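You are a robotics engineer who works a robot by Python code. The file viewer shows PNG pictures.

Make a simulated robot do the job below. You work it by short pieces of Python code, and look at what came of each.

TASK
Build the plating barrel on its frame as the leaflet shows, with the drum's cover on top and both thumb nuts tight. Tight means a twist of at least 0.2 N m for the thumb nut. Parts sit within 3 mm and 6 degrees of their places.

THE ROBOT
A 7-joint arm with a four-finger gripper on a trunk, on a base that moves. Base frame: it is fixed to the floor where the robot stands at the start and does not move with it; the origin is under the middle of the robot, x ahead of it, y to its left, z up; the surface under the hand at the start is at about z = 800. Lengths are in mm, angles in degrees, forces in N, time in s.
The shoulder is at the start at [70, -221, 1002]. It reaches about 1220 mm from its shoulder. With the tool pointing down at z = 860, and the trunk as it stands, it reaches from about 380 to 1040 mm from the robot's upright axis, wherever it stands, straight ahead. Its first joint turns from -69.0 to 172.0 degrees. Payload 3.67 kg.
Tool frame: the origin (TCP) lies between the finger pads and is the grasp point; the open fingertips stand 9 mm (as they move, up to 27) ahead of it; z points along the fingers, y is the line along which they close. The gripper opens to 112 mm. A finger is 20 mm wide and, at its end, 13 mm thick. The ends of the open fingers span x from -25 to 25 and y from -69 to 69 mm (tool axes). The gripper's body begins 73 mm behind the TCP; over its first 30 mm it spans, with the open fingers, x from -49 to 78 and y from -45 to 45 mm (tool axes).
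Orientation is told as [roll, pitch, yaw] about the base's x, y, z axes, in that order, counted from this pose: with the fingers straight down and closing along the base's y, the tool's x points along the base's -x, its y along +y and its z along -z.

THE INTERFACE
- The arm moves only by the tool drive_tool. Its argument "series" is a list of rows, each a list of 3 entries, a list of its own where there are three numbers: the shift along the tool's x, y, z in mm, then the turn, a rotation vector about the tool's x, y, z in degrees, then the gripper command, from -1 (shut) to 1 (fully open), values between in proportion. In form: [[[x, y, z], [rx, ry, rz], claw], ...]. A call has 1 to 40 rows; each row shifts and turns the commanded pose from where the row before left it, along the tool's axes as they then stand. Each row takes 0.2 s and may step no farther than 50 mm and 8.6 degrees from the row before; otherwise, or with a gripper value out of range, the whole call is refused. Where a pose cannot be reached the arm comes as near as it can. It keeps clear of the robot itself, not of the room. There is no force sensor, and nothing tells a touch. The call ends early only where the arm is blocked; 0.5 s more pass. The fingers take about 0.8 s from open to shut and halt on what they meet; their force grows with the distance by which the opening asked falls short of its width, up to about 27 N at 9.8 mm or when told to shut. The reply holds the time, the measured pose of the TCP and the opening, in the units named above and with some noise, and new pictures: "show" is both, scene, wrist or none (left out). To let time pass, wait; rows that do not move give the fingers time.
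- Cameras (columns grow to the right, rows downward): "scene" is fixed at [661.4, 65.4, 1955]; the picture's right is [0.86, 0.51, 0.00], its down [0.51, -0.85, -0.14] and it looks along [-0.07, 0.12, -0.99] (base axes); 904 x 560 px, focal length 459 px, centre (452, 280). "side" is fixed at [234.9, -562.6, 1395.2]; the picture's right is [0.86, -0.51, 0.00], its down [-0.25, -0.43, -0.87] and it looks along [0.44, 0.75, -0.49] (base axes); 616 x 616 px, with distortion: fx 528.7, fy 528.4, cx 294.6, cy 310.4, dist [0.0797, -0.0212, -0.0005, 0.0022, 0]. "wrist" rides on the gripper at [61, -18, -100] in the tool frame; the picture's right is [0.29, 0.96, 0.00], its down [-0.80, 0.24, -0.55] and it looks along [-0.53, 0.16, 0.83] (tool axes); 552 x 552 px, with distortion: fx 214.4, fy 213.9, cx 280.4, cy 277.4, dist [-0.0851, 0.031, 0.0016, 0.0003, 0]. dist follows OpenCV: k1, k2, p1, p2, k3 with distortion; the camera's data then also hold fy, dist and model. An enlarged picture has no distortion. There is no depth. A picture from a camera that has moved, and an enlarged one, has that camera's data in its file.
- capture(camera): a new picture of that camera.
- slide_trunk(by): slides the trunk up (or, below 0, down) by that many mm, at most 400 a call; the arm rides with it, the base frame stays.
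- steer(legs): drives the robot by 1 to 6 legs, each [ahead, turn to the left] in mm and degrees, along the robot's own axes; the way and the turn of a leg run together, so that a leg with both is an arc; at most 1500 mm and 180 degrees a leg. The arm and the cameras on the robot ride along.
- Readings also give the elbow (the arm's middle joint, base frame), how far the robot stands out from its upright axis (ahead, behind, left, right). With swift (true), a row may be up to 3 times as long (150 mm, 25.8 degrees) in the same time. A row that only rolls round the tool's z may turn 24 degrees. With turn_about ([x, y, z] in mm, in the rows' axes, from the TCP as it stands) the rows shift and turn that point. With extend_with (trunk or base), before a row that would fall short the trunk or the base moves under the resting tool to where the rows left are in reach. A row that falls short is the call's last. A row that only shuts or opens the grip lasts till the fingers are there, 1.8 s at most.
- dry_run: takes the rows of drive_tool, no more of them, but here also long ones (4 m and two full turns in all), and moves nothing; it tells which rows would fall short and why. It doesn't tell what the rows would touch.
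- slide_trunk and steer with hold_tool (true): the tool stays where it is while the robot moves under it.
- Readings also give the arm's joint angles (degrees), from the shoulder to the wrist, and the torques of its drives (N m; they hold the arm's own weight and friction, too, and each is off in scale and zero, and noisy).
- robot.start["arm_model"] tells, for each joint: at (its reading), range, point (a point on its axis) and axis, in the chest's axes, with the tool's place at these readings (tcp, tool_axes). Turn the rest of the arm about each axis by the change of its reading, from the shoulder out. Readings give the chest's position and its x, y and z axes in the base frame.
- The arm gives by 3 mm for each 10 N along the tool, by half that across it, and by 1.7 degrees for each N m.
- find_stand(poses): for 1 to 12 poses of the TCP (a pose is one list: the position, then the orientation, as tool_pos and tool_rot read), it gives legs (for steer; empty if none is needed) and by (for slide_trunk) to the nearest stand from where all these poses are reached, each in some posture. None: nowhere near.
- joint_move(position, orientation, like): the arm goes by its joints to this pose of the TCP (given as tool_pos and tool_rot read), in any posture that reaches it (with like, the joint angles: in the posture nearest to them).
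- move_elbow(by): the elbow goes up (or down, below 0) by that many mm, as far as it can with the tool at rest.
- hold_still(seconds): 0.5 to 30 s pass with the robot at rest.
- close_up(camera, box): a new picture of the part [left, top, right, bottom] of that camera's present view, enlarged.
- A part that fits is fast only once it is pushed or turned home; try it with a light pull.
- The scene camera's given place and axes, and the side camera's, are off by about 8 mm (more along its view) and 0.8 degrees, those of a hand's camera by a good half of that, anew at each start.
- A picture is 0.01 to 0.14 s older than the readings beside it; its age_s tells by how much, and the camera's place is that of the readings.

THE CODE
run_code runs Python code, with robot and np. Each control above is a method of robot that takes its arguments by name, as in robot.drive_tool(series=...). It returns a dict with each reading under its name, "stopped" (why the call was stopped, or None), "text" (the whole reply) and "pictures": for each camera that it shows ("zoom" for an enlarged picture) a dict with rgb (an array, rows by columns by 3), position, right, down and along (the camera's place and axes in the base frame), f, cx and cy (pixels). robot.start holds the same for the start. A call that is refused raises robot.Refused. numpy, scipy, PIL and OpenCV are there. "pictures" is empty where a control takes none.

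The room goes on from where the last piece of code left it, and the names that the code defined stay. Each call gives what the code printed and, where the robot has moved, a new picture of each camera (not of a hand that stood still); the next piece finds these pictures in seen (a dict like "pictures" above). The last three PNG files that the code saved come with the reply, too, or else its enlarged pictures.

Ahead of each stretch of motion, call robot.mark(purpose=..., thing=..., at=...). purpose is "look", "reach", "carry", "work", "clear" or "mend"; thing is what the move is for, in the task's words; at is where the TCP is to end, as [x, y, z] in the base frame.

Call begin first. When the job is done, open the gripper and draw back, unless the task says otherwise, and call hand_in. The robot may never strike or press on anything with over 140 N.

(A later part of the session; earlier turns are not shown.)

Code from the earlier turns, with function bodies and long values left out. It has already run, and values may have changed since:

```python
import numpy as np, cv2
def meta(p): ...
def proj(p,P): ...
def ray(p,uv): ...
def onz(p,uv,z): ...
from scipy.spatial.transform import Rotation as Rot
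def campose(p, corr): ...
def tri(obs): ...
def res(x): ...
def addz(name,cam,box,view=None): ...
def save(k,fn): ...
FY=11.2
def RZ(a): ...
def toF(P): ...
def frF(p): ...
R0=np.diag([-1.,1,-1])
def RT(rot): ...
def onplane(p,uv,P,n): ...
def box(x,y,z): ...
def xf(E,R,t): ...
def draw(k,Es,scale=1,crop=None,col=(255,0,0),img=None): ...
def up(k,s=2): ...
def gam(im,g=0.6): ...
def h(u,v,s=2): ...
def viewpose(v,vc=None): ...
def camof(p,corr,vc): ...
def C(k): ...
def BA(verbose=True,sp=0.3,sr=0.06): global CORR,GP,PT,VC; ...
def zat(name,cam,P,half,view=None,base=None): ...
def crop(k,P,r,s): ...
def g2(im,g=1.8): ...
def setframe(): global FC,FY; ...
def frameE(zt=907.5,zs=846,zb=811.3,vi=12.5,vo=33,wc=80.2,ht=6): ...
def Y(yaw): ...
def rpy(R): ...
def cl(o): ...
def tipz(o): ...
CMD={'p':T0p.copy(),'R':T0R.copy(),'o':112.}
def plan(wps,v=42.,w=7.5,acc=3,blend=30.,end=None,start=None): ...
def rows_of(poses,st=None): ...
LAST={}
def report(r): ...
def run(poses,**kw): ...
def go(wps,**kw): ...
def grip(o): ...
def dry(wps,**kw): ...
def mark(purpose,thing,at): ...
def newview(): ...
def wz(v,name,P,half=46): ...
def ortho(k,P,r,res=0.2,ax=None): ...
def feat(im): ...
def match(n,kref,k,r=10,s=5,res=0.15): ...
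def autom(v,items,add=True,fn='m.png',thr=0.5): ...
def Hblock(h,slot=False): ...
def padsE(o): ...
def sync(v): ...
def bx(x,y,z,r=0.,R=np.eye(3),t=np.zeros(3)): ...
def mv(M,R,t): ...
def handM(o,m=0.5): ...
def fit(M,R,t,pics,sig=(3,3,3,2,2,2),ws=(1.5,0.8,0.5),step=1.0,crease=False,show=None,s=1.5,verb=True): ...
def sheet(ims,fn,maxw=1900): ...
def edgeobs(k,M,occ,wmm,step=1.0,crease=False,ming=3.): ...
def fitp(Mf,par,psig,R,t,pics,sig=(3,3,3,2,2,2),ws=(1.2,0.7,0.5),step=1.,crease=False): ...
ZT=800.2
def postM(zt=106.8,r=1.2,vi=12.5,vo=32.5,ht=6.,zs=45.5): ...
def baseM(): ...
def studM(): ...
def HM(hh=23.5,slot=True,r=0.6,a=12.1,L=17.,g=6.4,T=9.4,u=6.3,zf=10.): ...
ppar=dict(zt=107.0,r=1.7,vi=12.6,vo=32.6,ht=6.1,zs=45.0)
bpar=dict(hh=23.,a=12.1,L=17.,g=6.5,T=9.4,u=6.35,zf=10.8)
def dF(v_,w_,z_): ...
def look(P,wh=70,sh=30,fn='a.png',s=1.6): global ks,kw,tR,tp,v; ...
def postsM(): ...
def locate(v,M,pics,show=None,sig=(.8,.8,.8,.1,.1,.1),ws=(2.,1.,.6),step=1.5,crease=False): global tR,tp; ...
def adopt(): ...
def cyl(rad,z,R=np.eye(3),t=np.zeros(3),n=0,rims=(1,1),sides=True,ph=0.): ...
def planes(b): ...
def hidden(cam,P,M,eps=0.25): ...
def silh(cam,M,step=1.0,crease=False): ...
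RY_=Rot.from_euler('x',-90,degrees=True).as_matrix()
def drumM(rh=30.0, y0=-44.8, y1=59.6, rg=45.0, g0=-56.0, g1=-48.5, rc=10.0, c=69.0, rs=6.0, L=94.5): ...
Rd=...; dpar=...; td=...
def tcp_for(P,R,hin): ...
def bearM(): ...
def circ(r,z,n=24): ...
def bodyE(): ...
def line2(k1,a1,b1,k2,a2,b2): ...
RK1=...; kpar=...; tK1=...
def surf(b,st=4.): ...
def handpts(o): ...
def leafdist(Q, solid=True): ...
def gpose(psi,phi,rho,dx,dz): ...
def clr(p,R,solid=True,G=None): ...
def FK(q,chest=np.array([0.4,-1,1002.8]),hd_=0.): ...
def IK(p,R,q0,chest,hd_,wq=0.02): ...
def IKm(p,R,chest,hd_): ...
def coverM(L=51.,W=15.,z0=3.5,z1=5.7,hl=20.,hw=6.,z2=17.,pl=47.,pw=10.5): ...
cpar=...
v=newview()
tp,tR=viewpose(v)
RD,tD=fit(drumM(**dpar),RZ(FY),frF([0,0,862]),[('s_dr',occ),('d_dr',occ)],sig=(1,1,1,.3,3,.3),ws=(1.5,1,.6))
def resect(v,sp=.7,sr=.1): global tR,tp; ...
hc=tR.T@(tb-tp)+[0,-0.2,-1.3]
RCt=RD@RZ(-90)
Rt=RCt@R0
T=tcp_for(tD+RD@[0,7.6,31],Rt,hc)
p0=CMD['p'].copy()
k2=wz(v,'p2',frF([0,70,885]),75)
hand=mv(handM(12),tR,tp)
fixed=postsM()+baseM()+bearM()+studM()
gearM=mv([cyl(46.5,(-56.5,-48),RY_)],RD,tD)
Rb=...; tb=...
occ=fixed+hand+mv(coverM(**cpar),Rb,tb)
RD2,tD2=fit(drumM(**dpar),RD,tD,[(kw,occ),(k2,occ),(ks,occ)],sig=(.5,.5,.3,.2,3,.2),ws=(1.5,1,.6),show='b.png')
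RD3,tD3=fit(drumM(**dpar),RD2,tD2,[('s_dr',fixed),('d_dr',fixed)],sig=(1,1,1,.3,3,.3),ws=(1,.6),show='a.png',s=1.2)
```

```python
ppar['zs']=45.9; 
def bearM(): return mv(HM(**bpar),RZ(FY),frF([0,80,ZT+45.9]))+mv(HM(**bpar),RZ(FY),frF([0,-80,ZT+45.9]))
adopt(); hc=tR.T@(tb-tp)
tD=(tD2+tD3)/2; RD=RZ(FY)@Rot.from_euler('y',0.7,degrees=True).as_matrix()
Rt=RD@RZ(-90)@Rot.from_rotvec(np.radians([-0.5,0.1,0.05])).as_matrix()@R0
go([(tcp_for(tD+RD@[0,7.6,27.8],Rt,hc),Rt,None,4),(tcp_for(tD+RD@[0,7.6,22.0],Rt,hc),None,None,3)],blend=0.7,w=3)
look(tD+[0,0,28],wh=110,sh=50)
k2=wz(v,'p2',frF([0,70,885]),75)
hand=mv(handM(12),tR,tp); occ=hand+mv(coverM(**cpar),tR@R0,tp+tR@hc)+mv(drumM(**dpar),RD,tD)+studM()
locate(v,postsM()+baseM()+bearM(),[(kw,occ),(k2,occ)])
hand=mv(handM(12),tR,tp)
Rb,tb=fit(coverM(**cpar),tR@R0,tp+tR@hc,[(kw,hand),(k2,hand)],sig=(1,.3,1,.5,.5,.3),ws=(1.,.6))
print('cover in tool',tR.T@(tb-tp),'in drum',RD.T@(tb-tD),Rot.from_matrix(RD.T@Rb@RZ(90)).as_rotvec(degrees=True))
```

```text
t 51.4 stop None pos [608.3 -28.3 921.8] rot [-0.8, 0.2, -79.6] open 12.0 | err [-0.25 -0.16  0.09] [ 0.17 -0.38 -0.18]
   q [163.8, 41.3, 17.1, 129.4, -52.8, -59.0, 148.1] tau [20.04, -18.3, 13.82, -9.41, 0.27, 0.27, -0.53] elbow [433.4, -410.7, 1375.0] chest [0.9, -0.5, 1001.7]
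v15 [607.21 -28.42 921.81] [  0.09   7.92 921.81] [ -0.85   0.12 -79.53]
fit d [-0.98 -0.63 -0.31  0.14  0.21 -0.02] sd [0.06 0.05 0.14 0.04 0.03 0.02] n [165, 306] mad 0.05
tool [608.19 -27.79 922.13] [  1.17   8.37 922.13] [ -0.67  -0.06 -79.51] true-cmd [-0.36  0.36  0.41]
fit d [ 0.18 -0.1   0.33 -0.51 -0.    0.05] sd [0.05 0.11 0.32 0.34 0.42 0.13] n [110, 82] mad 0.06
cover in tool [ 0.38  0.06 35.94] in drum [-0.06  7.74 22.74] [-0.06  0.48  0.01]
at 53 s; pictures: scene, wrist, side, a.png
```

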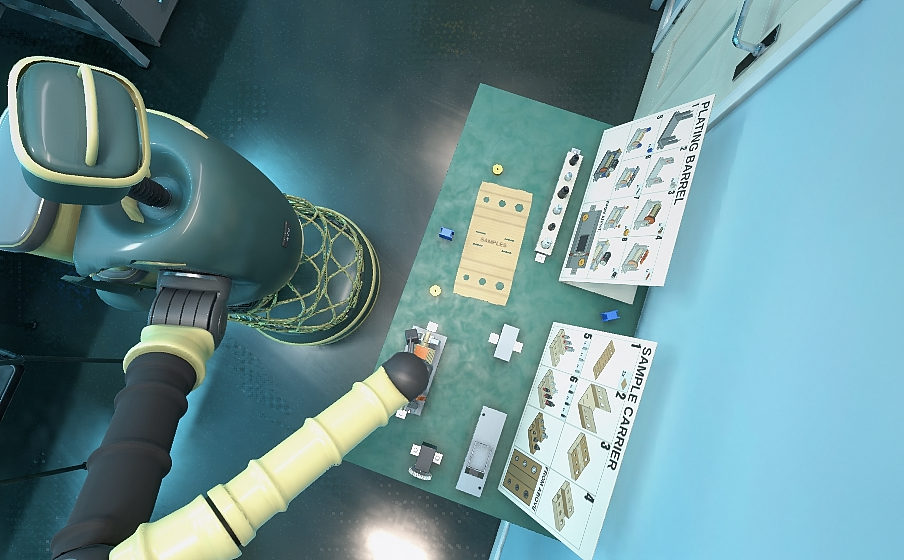

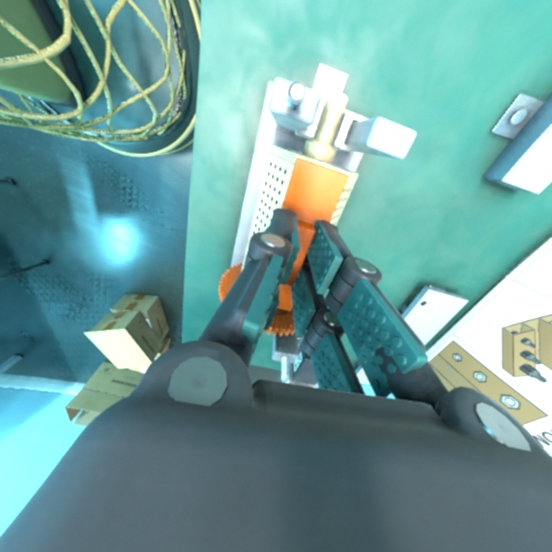

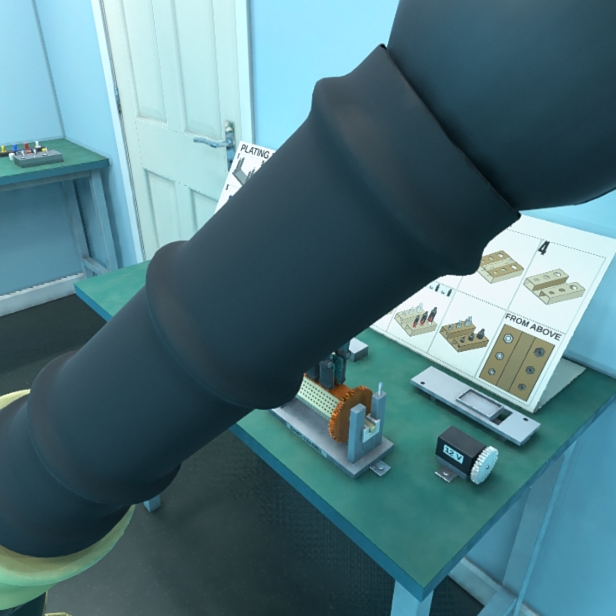

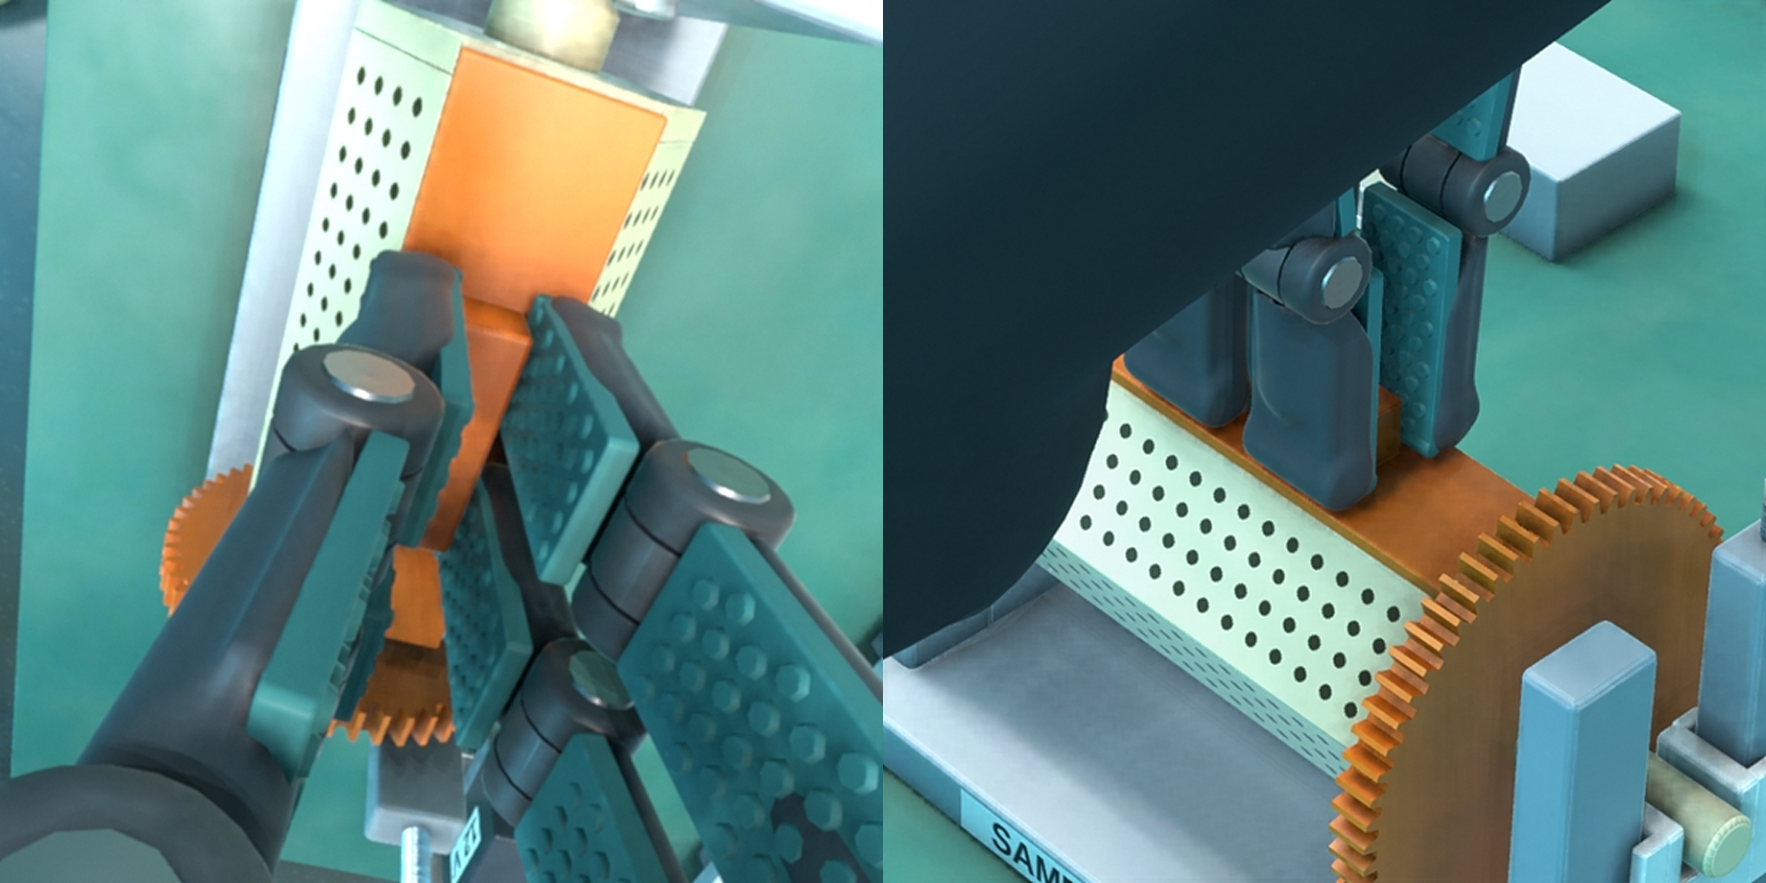

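```python
adopt()
mark('work','drum cover',CMD['p']+[0,0,-2.5])
p0=CMD['p'].copy(); run([(p0+[0,0,-1.5],CMD['R'],0),(p0+[0,0,-3],CMD['R'],0)])
mark('clear','drum cover',p0+[0,0,70])
run([(p0+[0,0,-0.5],CMD['R'],0),(p0+[0,0,-0.5],CMD['R'],30)])
yK1=np.degrees(np.arctan2(RK1[1,0],RK1[0,0]))
ps=plan([(p0+[0,0,80],None,34),([tK1[0]+15,tK1[1]-45,965],Y(yK1-8),36),([tK1[0],tK1[1],905],Y(yK1),36),([tK1[0],tK1[1],854.2],None,34,22)],blend=28)
mark('reach','first blue block',[tK1[0],tK1[1],854.2])
run(ps)
look(tK1+[0,0,25],wh=70,sh=25,fn=None)
hand=mv(handM(34),tR,tp)
Rb,tb=fit(HM(**kpar),RK1,tK1,[(kw,hand)],sig=(2,2,1,.2,.2,.7),ws=(2.5,1.5,.6),step=0.6,crease=True,show='b.png')
hb=tR.T@(tb-tp); print('block in tool',hb,Rot.from_matrix((tR@R0).T@Rb).as_rotvec(degrees=True))
zat('s_dr2','scene',frF([0,0,880]),48); zat('d_dr2','side',frF([0,0,870]),70)
sheet([up('s_dr2',1.2),up('d_dr2',1.2)],'a.png')
```

```text
t 53.2 stop None pos [608.5 -28.8 921.7] rot [-0.8, 0.2, -79.5] open 12.0 | err [ 0.31 -1.01  2.57] [0.23 0.18 0.01]
   q [163.6, 41.8, 17.4, 129.4, -53.2, -59.4, 148.4] tau [16.06, -18.48, 11.66, -7.15, 0.16, 0.37, -0.52] elbow [433.1, -416.3, 1372.5] chest [0.7, -0.7, 1001.9]
t 53.9 stop None pos [607.9 -29.7 919.2] rot [-1.3, 0.0, -79.5] open 30.7 | err [-0.29 -1.91 -2.43] [-0.06  0.63  0.01]
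   q [163.3, 41.7, 17.5, 129.2, -52.9, -59.6, 148.1] tau [19.7, -18.9, 14.07, -9.54, 0.08, 0.44, -0.49] elbow [436.4, -412.3, 1369.6] chest [1.0, -0.7, 1001.7]
t 58.5 stop None pos [500.7 292.  852.6] rot [0.1, 0.5, 11.2] open 33.9 | err [-1.68 -0.28 -1.6 ] [0.   0.51 0.31]
   q [132.8, 16.6, 52.5, 117.8, -57.3, -55.7, 91.0] tau [32.72, 2.2, 15.63, -8.75, 0.18, 0.4, -0.51] elbow [562.0, -114.7, 1330.2] chest [1.1, -1.2, 1000.4]
v16 [500.76 291.16 853.73] [-46.16 341.58 853.73] [ 0.12  0.38 11.06]
fit d [-0.05 -0.83 -1.01 -0.14 -0.22  0.36] sd [0.09 0.07 0.23 0.1  0.15 0.12] n [234] mad 0.04
block in tool [-2.12 -0.14 54.86] [ 0.11 -0.56  0.19]
at 59 s; pictures: scene, wrist, side, b.png, a.png
```

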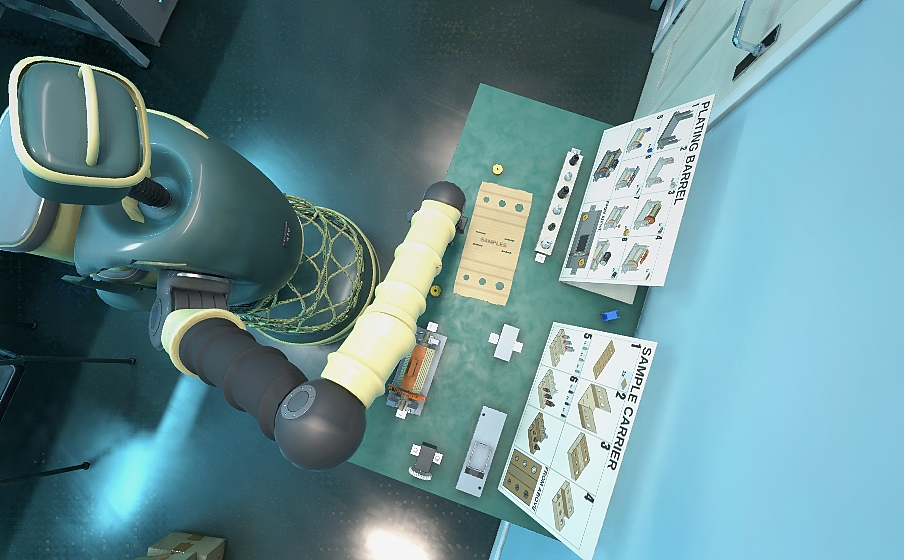

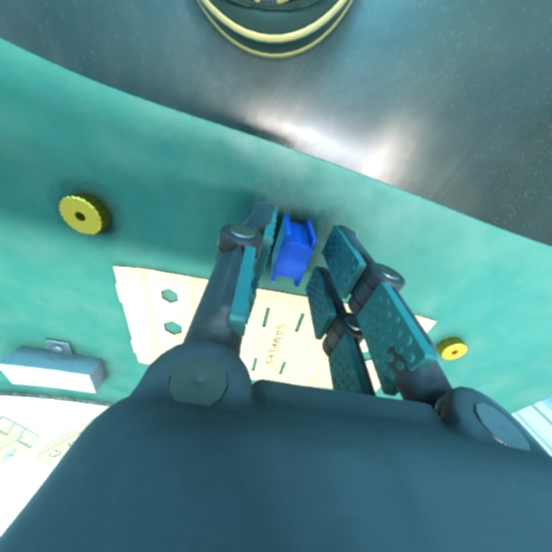

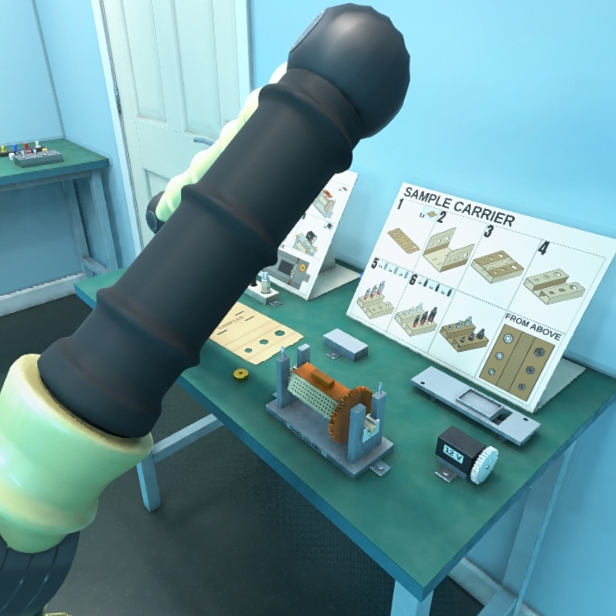

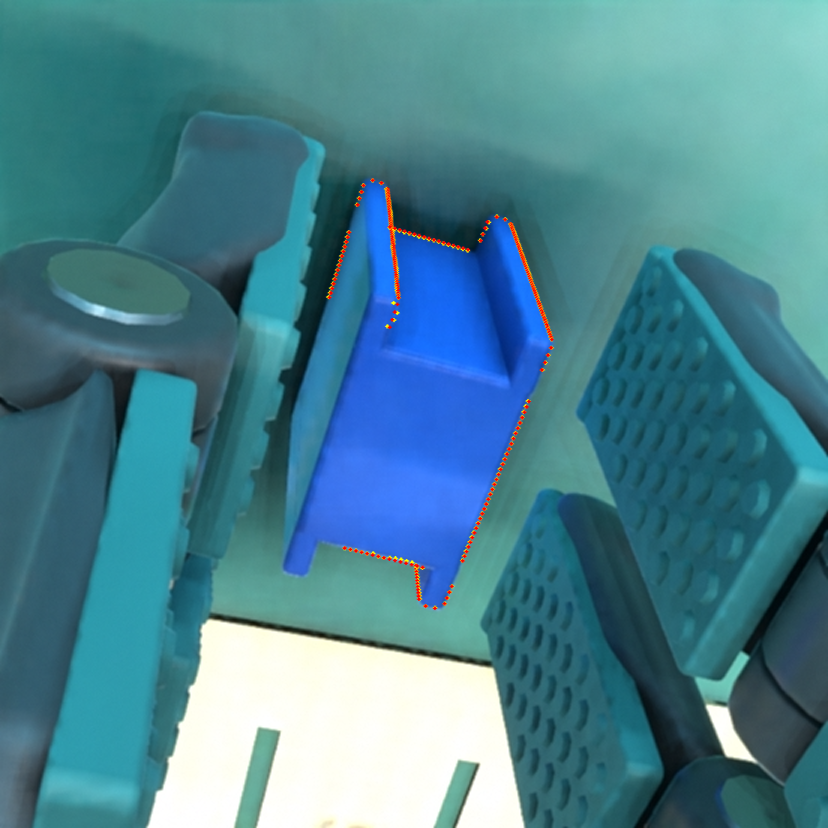

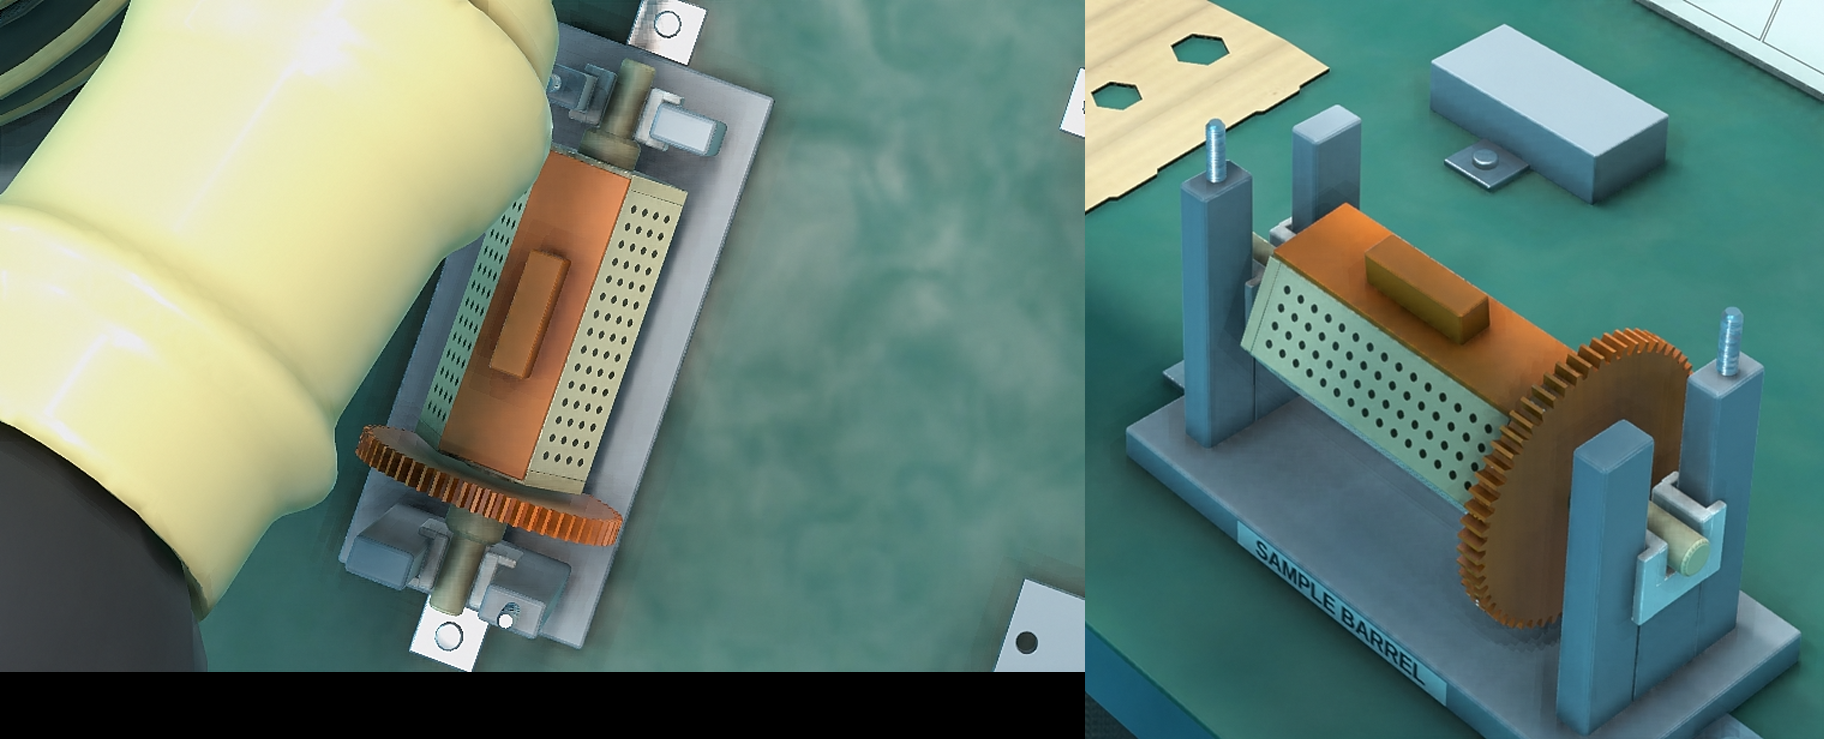

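```python
def drumcovM(): return drumM(**dpar)+mv(coverM(**cpar)[:2],RZ(-90),np.array([0,7.6,22.5]))
def fitdrum(pics,rolls=(-14,-10,-6,-2,2),show=None,t0=None):
    best=None
    for a in rolls:
        R,t=fit(drumcovM(),RZ(FY)@Rot.from_euler('y',a,degrees=True).as_matrix(),frF([0,1,863.5]) if t0 is None else t0,pics,sig=(.7,.7,.2,.1,3,.2),ws=(1.5,1,.6),step=1.5,verb=False)
        r=[];n=0
        for k,occ in pics:
            o=edgeobs(k,mv(drumcovM(),R,t),occ,1.0,1.5)
            if o is not None: r.append(((proj(C(k),o['P'])-o['q'])*o['n']).sum(1)/o['sc'])
        c=(np.abs(np.concatenate(r))<0.2).sum(); print(a,c,toF(t),Rot.from_matrix(RZ(FY).T@R).as_rotvec(degrees=True))
        if best is None or c>best[0]: best=(c,R,t)
    if show: fit(drumcovM(),best[1],best[2],pics,sig=(.01,)*6,ws=(.6,),step=1.5,show=show,s=1.2,verb=False)
    return best[1],best[2]
fixed=postsM()+baseM()+bearM()+studM()
RDx,tDx=fitdrum([('s_dr2',fixed),('d_dr2',fixed)],show='a.png')
```

```text
-14 351 [ -0.23   0.73 863.17] [ -0.07 -12.5   -0.13]
-10 501 [ -0.75   0.74 863.99] [ 0.04 -6.41 -0.07]
-6 509 [ -0.76   0.74 863.98] [ 0.04 -6.39 -0.07]
-2 489 [ -0.75   0.75 863.9 ] [ 0.05 -6.11 -0.02]
2 287 [ -0.29   0.81 863.71] [ 0.09  1.64 -0.17]
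at 59 s; pictures: a.png
```

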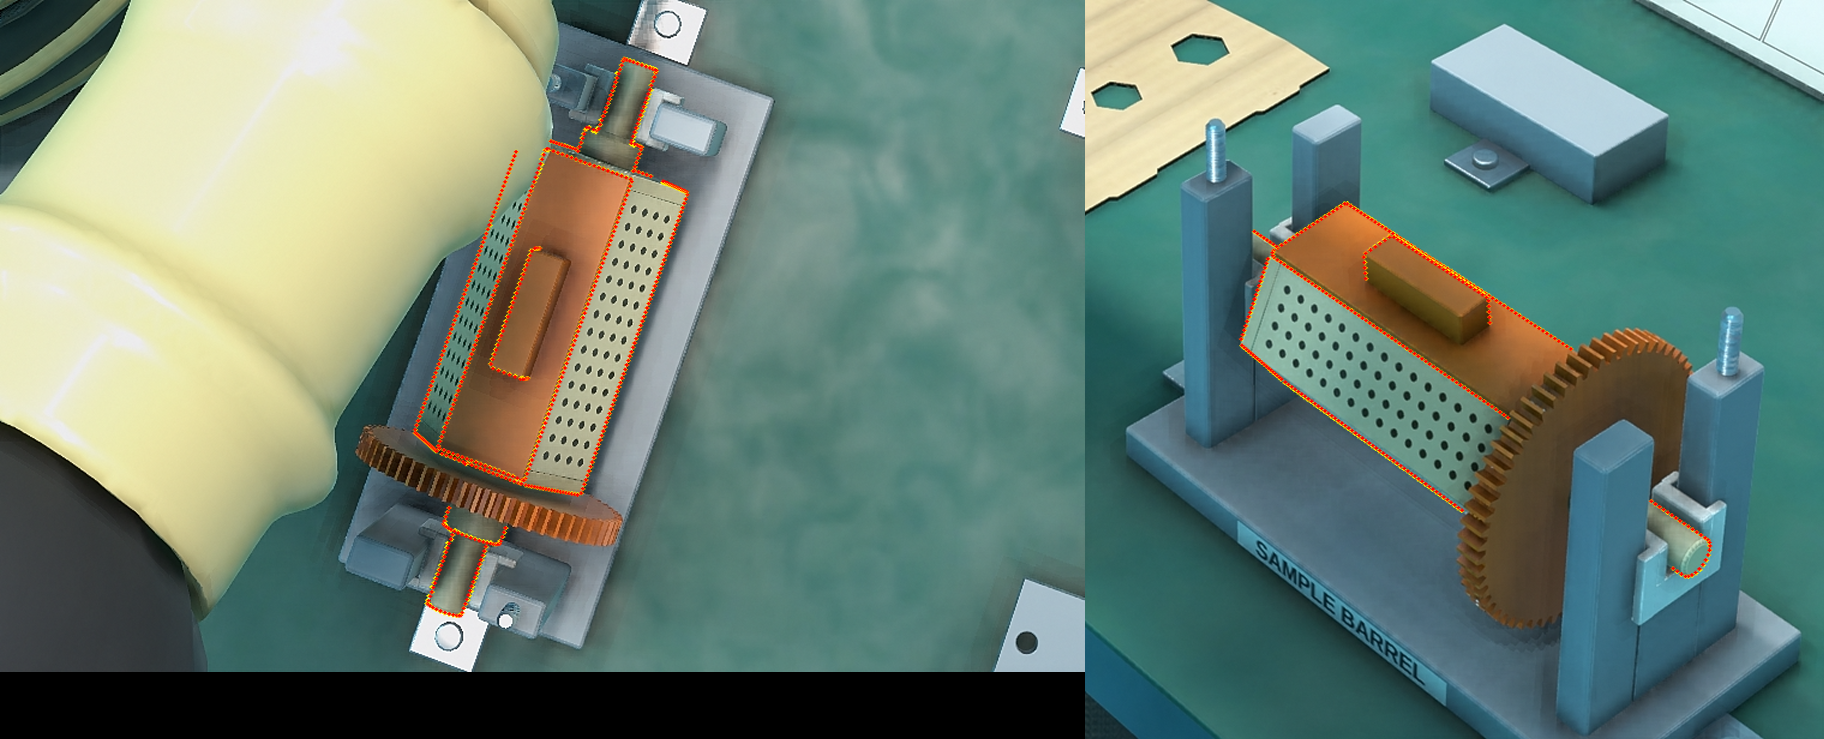

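```python
p0=CMD['p']+tR@[hb[0],hb[1],0]
Rg=Rot.from_rotvec(Rot.from_matrix(Rb@(tR@R0).T).as_rotvec()*[0.7,0.7,1]).as_matrix()@CMD['R']
run([(p0,Rg,28),(p0,Rg,0)])
hb=np.array([0,0,hb[2]])
T=frF([0,-80,907.2+hb[2]+4.5])
mark('carry','first blue block to the right slot',frF([0,-80,924]))
go([(p0+[0,-3,110],None,None),(T+dF(-8,70,52),Y(FY),None),(T+[0,0,38],None,None,22),(T,None,None,16)],blend=28)
look(frF([0,-80,915]),sh=30)
```

```text
t 59.2 stop None pos [503.5 291.1 853.7] rot [0.2, 0.1, 11.1] open 19.3 | err [-0.98 -1.45 -0.49] [0.02 0.51 0.02]
   q [132.9, 16.6, 52.3, 117.7, -57.7, -55.4, 91.0] tau [32.47, 2.37, 15.65, -8.98, 0.24, 0.3, -0.56] elbow [559.3, -112.8, 1328.4] chest [1.1, -1.1, 1000.4]
t 63.5 stop None pos [ 623.5 -116.5  964.2] rot [0.1, 0.6, 10.5] open 19.3 | err [ 0.31 -1.62 -2.36] [-0.01  0.61 -0.03]
   q [154.0, 72.4, 43.2, 127.9, -67.2, -92.7, 63.3] tau [16.75, -26.27, 17.81, -7.4, 0.08, 0.3, -0.53] elbow [458.7, -566.9, 1152.4] chest [1.1, -1.6, 999.9]
v17 [ 623.2  -116.14  966.41] [ -0.21 -81.24 966.41] [ 0.21  0.52 10.64]
at 63 s; pictures: scene, wrist, side, a.png
```

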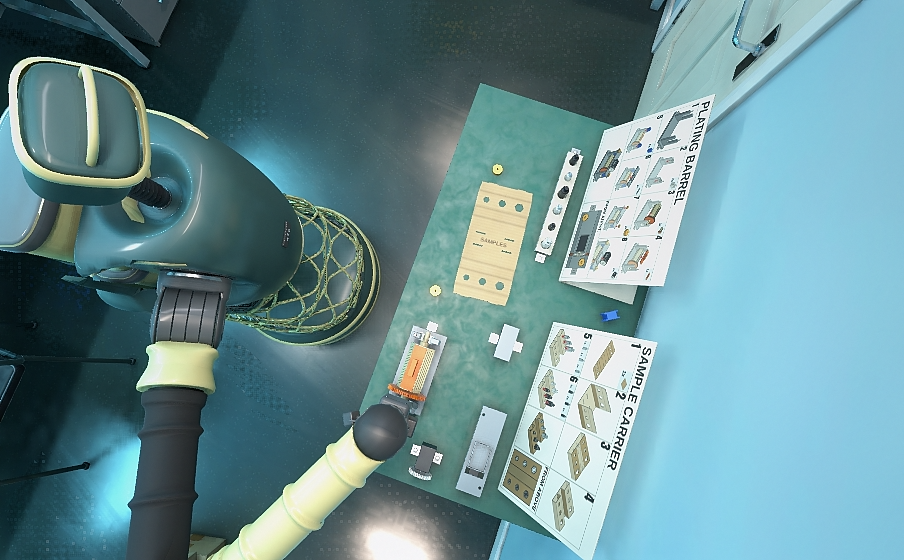

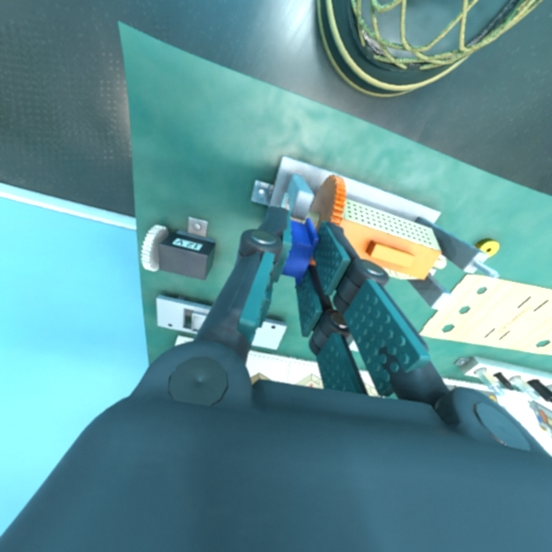

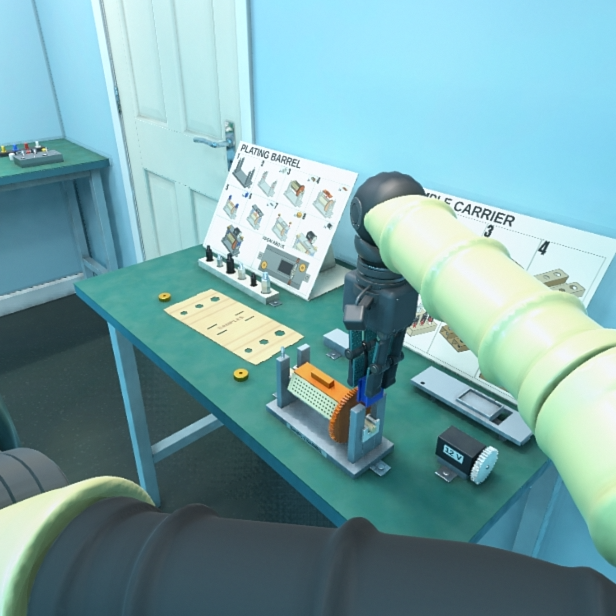

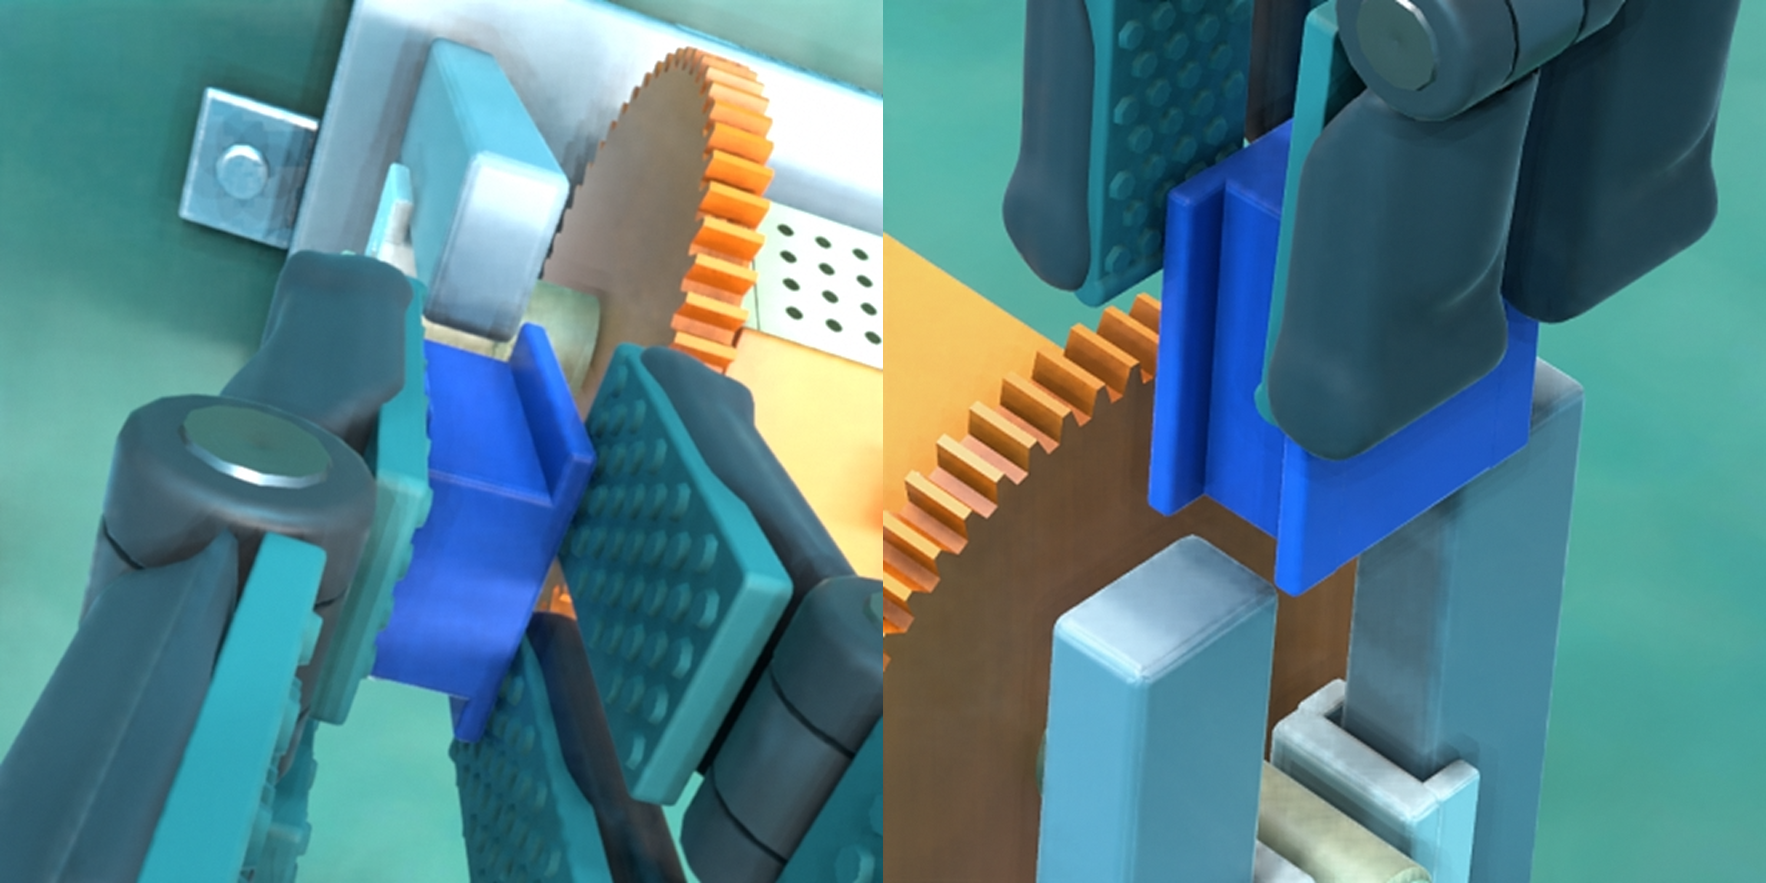

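```python
def drumocc(): return mv(drumcovM(),RDx,tDx)
def align(M,hin,Rin,wside,o=18.8,side=True,show='b.png',extra=[]):
    kL=wz(v,'L',frF([0,-wside,890]),60)
    occ=mv(handM(o),tR,tp)+mv(M,tR@Rin,tp+tR@hin)+studM()+bearM()+drumocc()+extra
    locate(v,postsM()+baseM(),[(kw,occ),(kL,occ)])
    hand=mv(handM(o),tR,tp)+studM()
    Rb,tb=fit(M,tR@Rin,tp+tR@hin,[(kw,hand)]+([(ks,hand+postsM())] if side else []),sig=(1,.5,.7,.5,.7,.3),step=0.6,crease=True,show=show)
    print('in tool',tR.T@(tb-tp),Rot.from_matrix((tR@Rin).T@Rb).as_rotvec(degrees=True),'in frame',toF(tb))
    occ=hand+mv(M,Rb,tb)+bearM()+drumocc()+baseM()
    Rp,tq=fit(postM(**ppar),RZ(FY+.05),frF([0,wside,ZT]),[(kw,occ)]+([(ks,occ)] if side else []),sig=(.5,.5,.2,.02,.02,.05),step=1.5)
    print('part vs post',Rp.T@(tb-tq),Rot.from_matrix(Rp.T@Rb).as_rotvec(degrees=True))
    return Rb,tb,Rp,tq
Rb,tb,Rp,tq=align(HM(**kpar),hb,R0,-80)
zat('s_dr3','scene',frF([0,20,880]),40); zat('d_dr3','side',frF([0,20,870]),50)
occ=fixed+mv(handM(18.8),tR,tp)
RDx,tDx=fitdrum([('s_dr3',occ),('d_dr3',occ)],rolls=(-9,-6))
```

```text
fit d [ 0.28 -0.12  1.23  0.06  0.02  0.13] sd [0.09 0.11 0.13 0.04 0.04 0.02] n [158, 183] mad 0.08
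tool [ 622.93 -116.02  965.18] [ -0.46 -81.07 965.18] [ 0.15  0.52 10.51] true-cmd [-0.26 -1.14 -1.38]
fit d [ 0.74 -0.72  1.13 -0.71 -0.57  0.29] sd [0.09 0.08 0.12 0.12 0.19 0.12] n [118, 183] mad 0.07
in tool [-0.74 -0.72 53.73] [-0.71 -0.57  0.29] in frame [ -0.2  -81.65 911.45]
fit d [-0.01  0.03  0.05  0.01  0.01  0.07] sd [0.08 0.07 0.13 0.02 0.02 0.04] n [105, 115] mad 0.10
part vs post [ -0.2   -1.66 111.2 ] [-0.57 -0.05  0.16]
-9 491 [ -0.75   0.75 864.06] [ 0.03 -6.44 -0.08]
-6 498 [ -0.77   0.75 864.03] [ 0.02 -6.36 -0.06]
at 63 s; pictures: b.png
```

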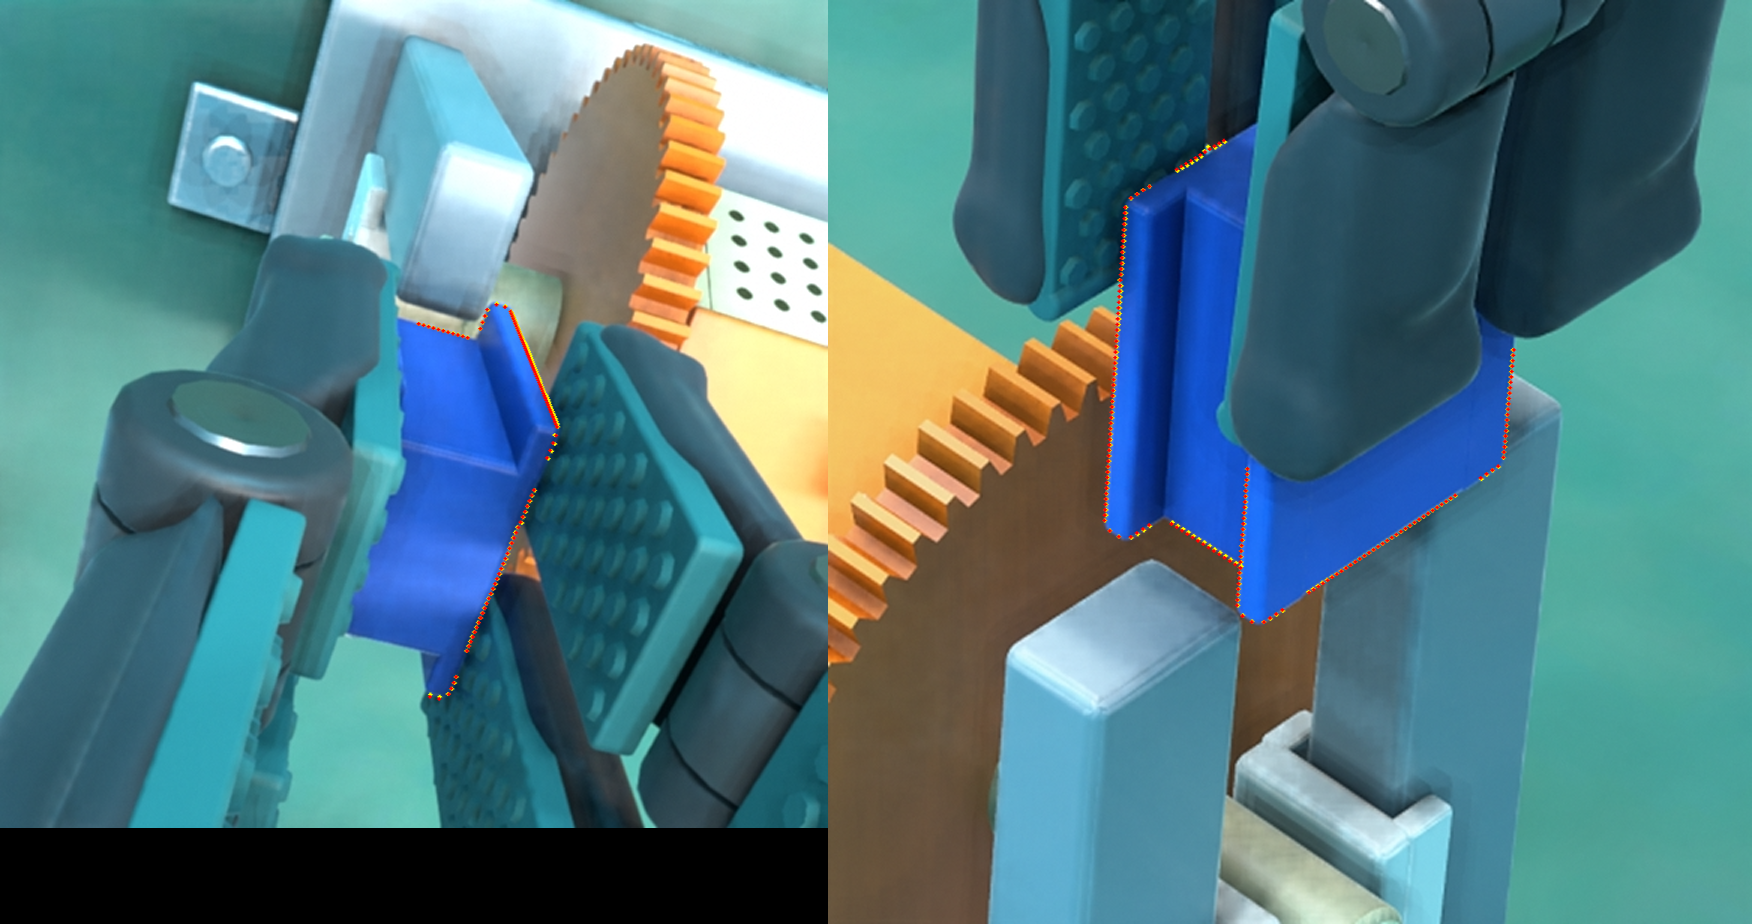

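```python
def insert(Rb,tb,Rp,tq,zseat,ztop=907.2,tiltk=0.8):
    adopt(); hin=tR.T@(tb-tp); e=Rot.from_matrix(Rp@Rb.T).as_rotvec()*[tiltk,tiltk,tiltk]; Rn=Rot.from_rotvec(e).as_matrix()@tR
    at=lambda z: tcp_for([tq[0],tq[1],z],Rn,hin)
    tau0=np.array(LAST['joint torques'])
    go([(at(ztop+2),Rn,None,4),(at(ztop-3),None,None,4)],blend=0.5,w=3)
    dt=np.array(LAST['joint torques'])-tau0; print('dtau',dt)
    if np.abs(dt[:4]).max()<1.7:
        go([(at(zseat+8),None,None,14),(at(zseat),None,None,5)]); return True
    return False
ok=insert(Rb,tb,Rp,tq,869.2)
look(frF([0,-75,900]),sh=30)
```

```text
t 64.5 stop None pos [ 623.9 -115.5  957.4] rot [0.5, 0.8, 10.5] open 19.3 | err [ 0.98 -0.75 -0.54] [-0.14  0.22  0.11]
   q [153.6, 72.5, 42.9, 128.0, -67.4, -91.9, 63.3] tau [16.49, -27.02, 17.28, -6.27, 0.28, 0.58, -0.49] elbow [461.8, -567.4, 1149.0] chest [0.9, -1.6, 1000.0]
dtau [-0.26 -0.75 -0.53  1.13  0.2   0.28  0.04]
t 65.9 stop None pos [ 623.8 -115.   923.3] rot [0.7, 0.6, 10.5] open 19.3 | err [ 0.88 -0.25  0.36] [0.09 0.05 0.11]
   q [151.9, 73.5, 40.8, 129.6, -70.7, -89.1, 63.8] tau [17.09, -26.55, 18.33, -6.29, -0.29, 1.61, -0.55] elbow [464.2, -567.9, 1136.8] chest [0.4, -1.5, 1001.0]
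v18 [ 622.03 -113.65  923.19] [ -0.91 -78.58 923.19] [ 0.8   0.45 10.49]
at 66 s; pictures: scene, wrist, side, a.png
```

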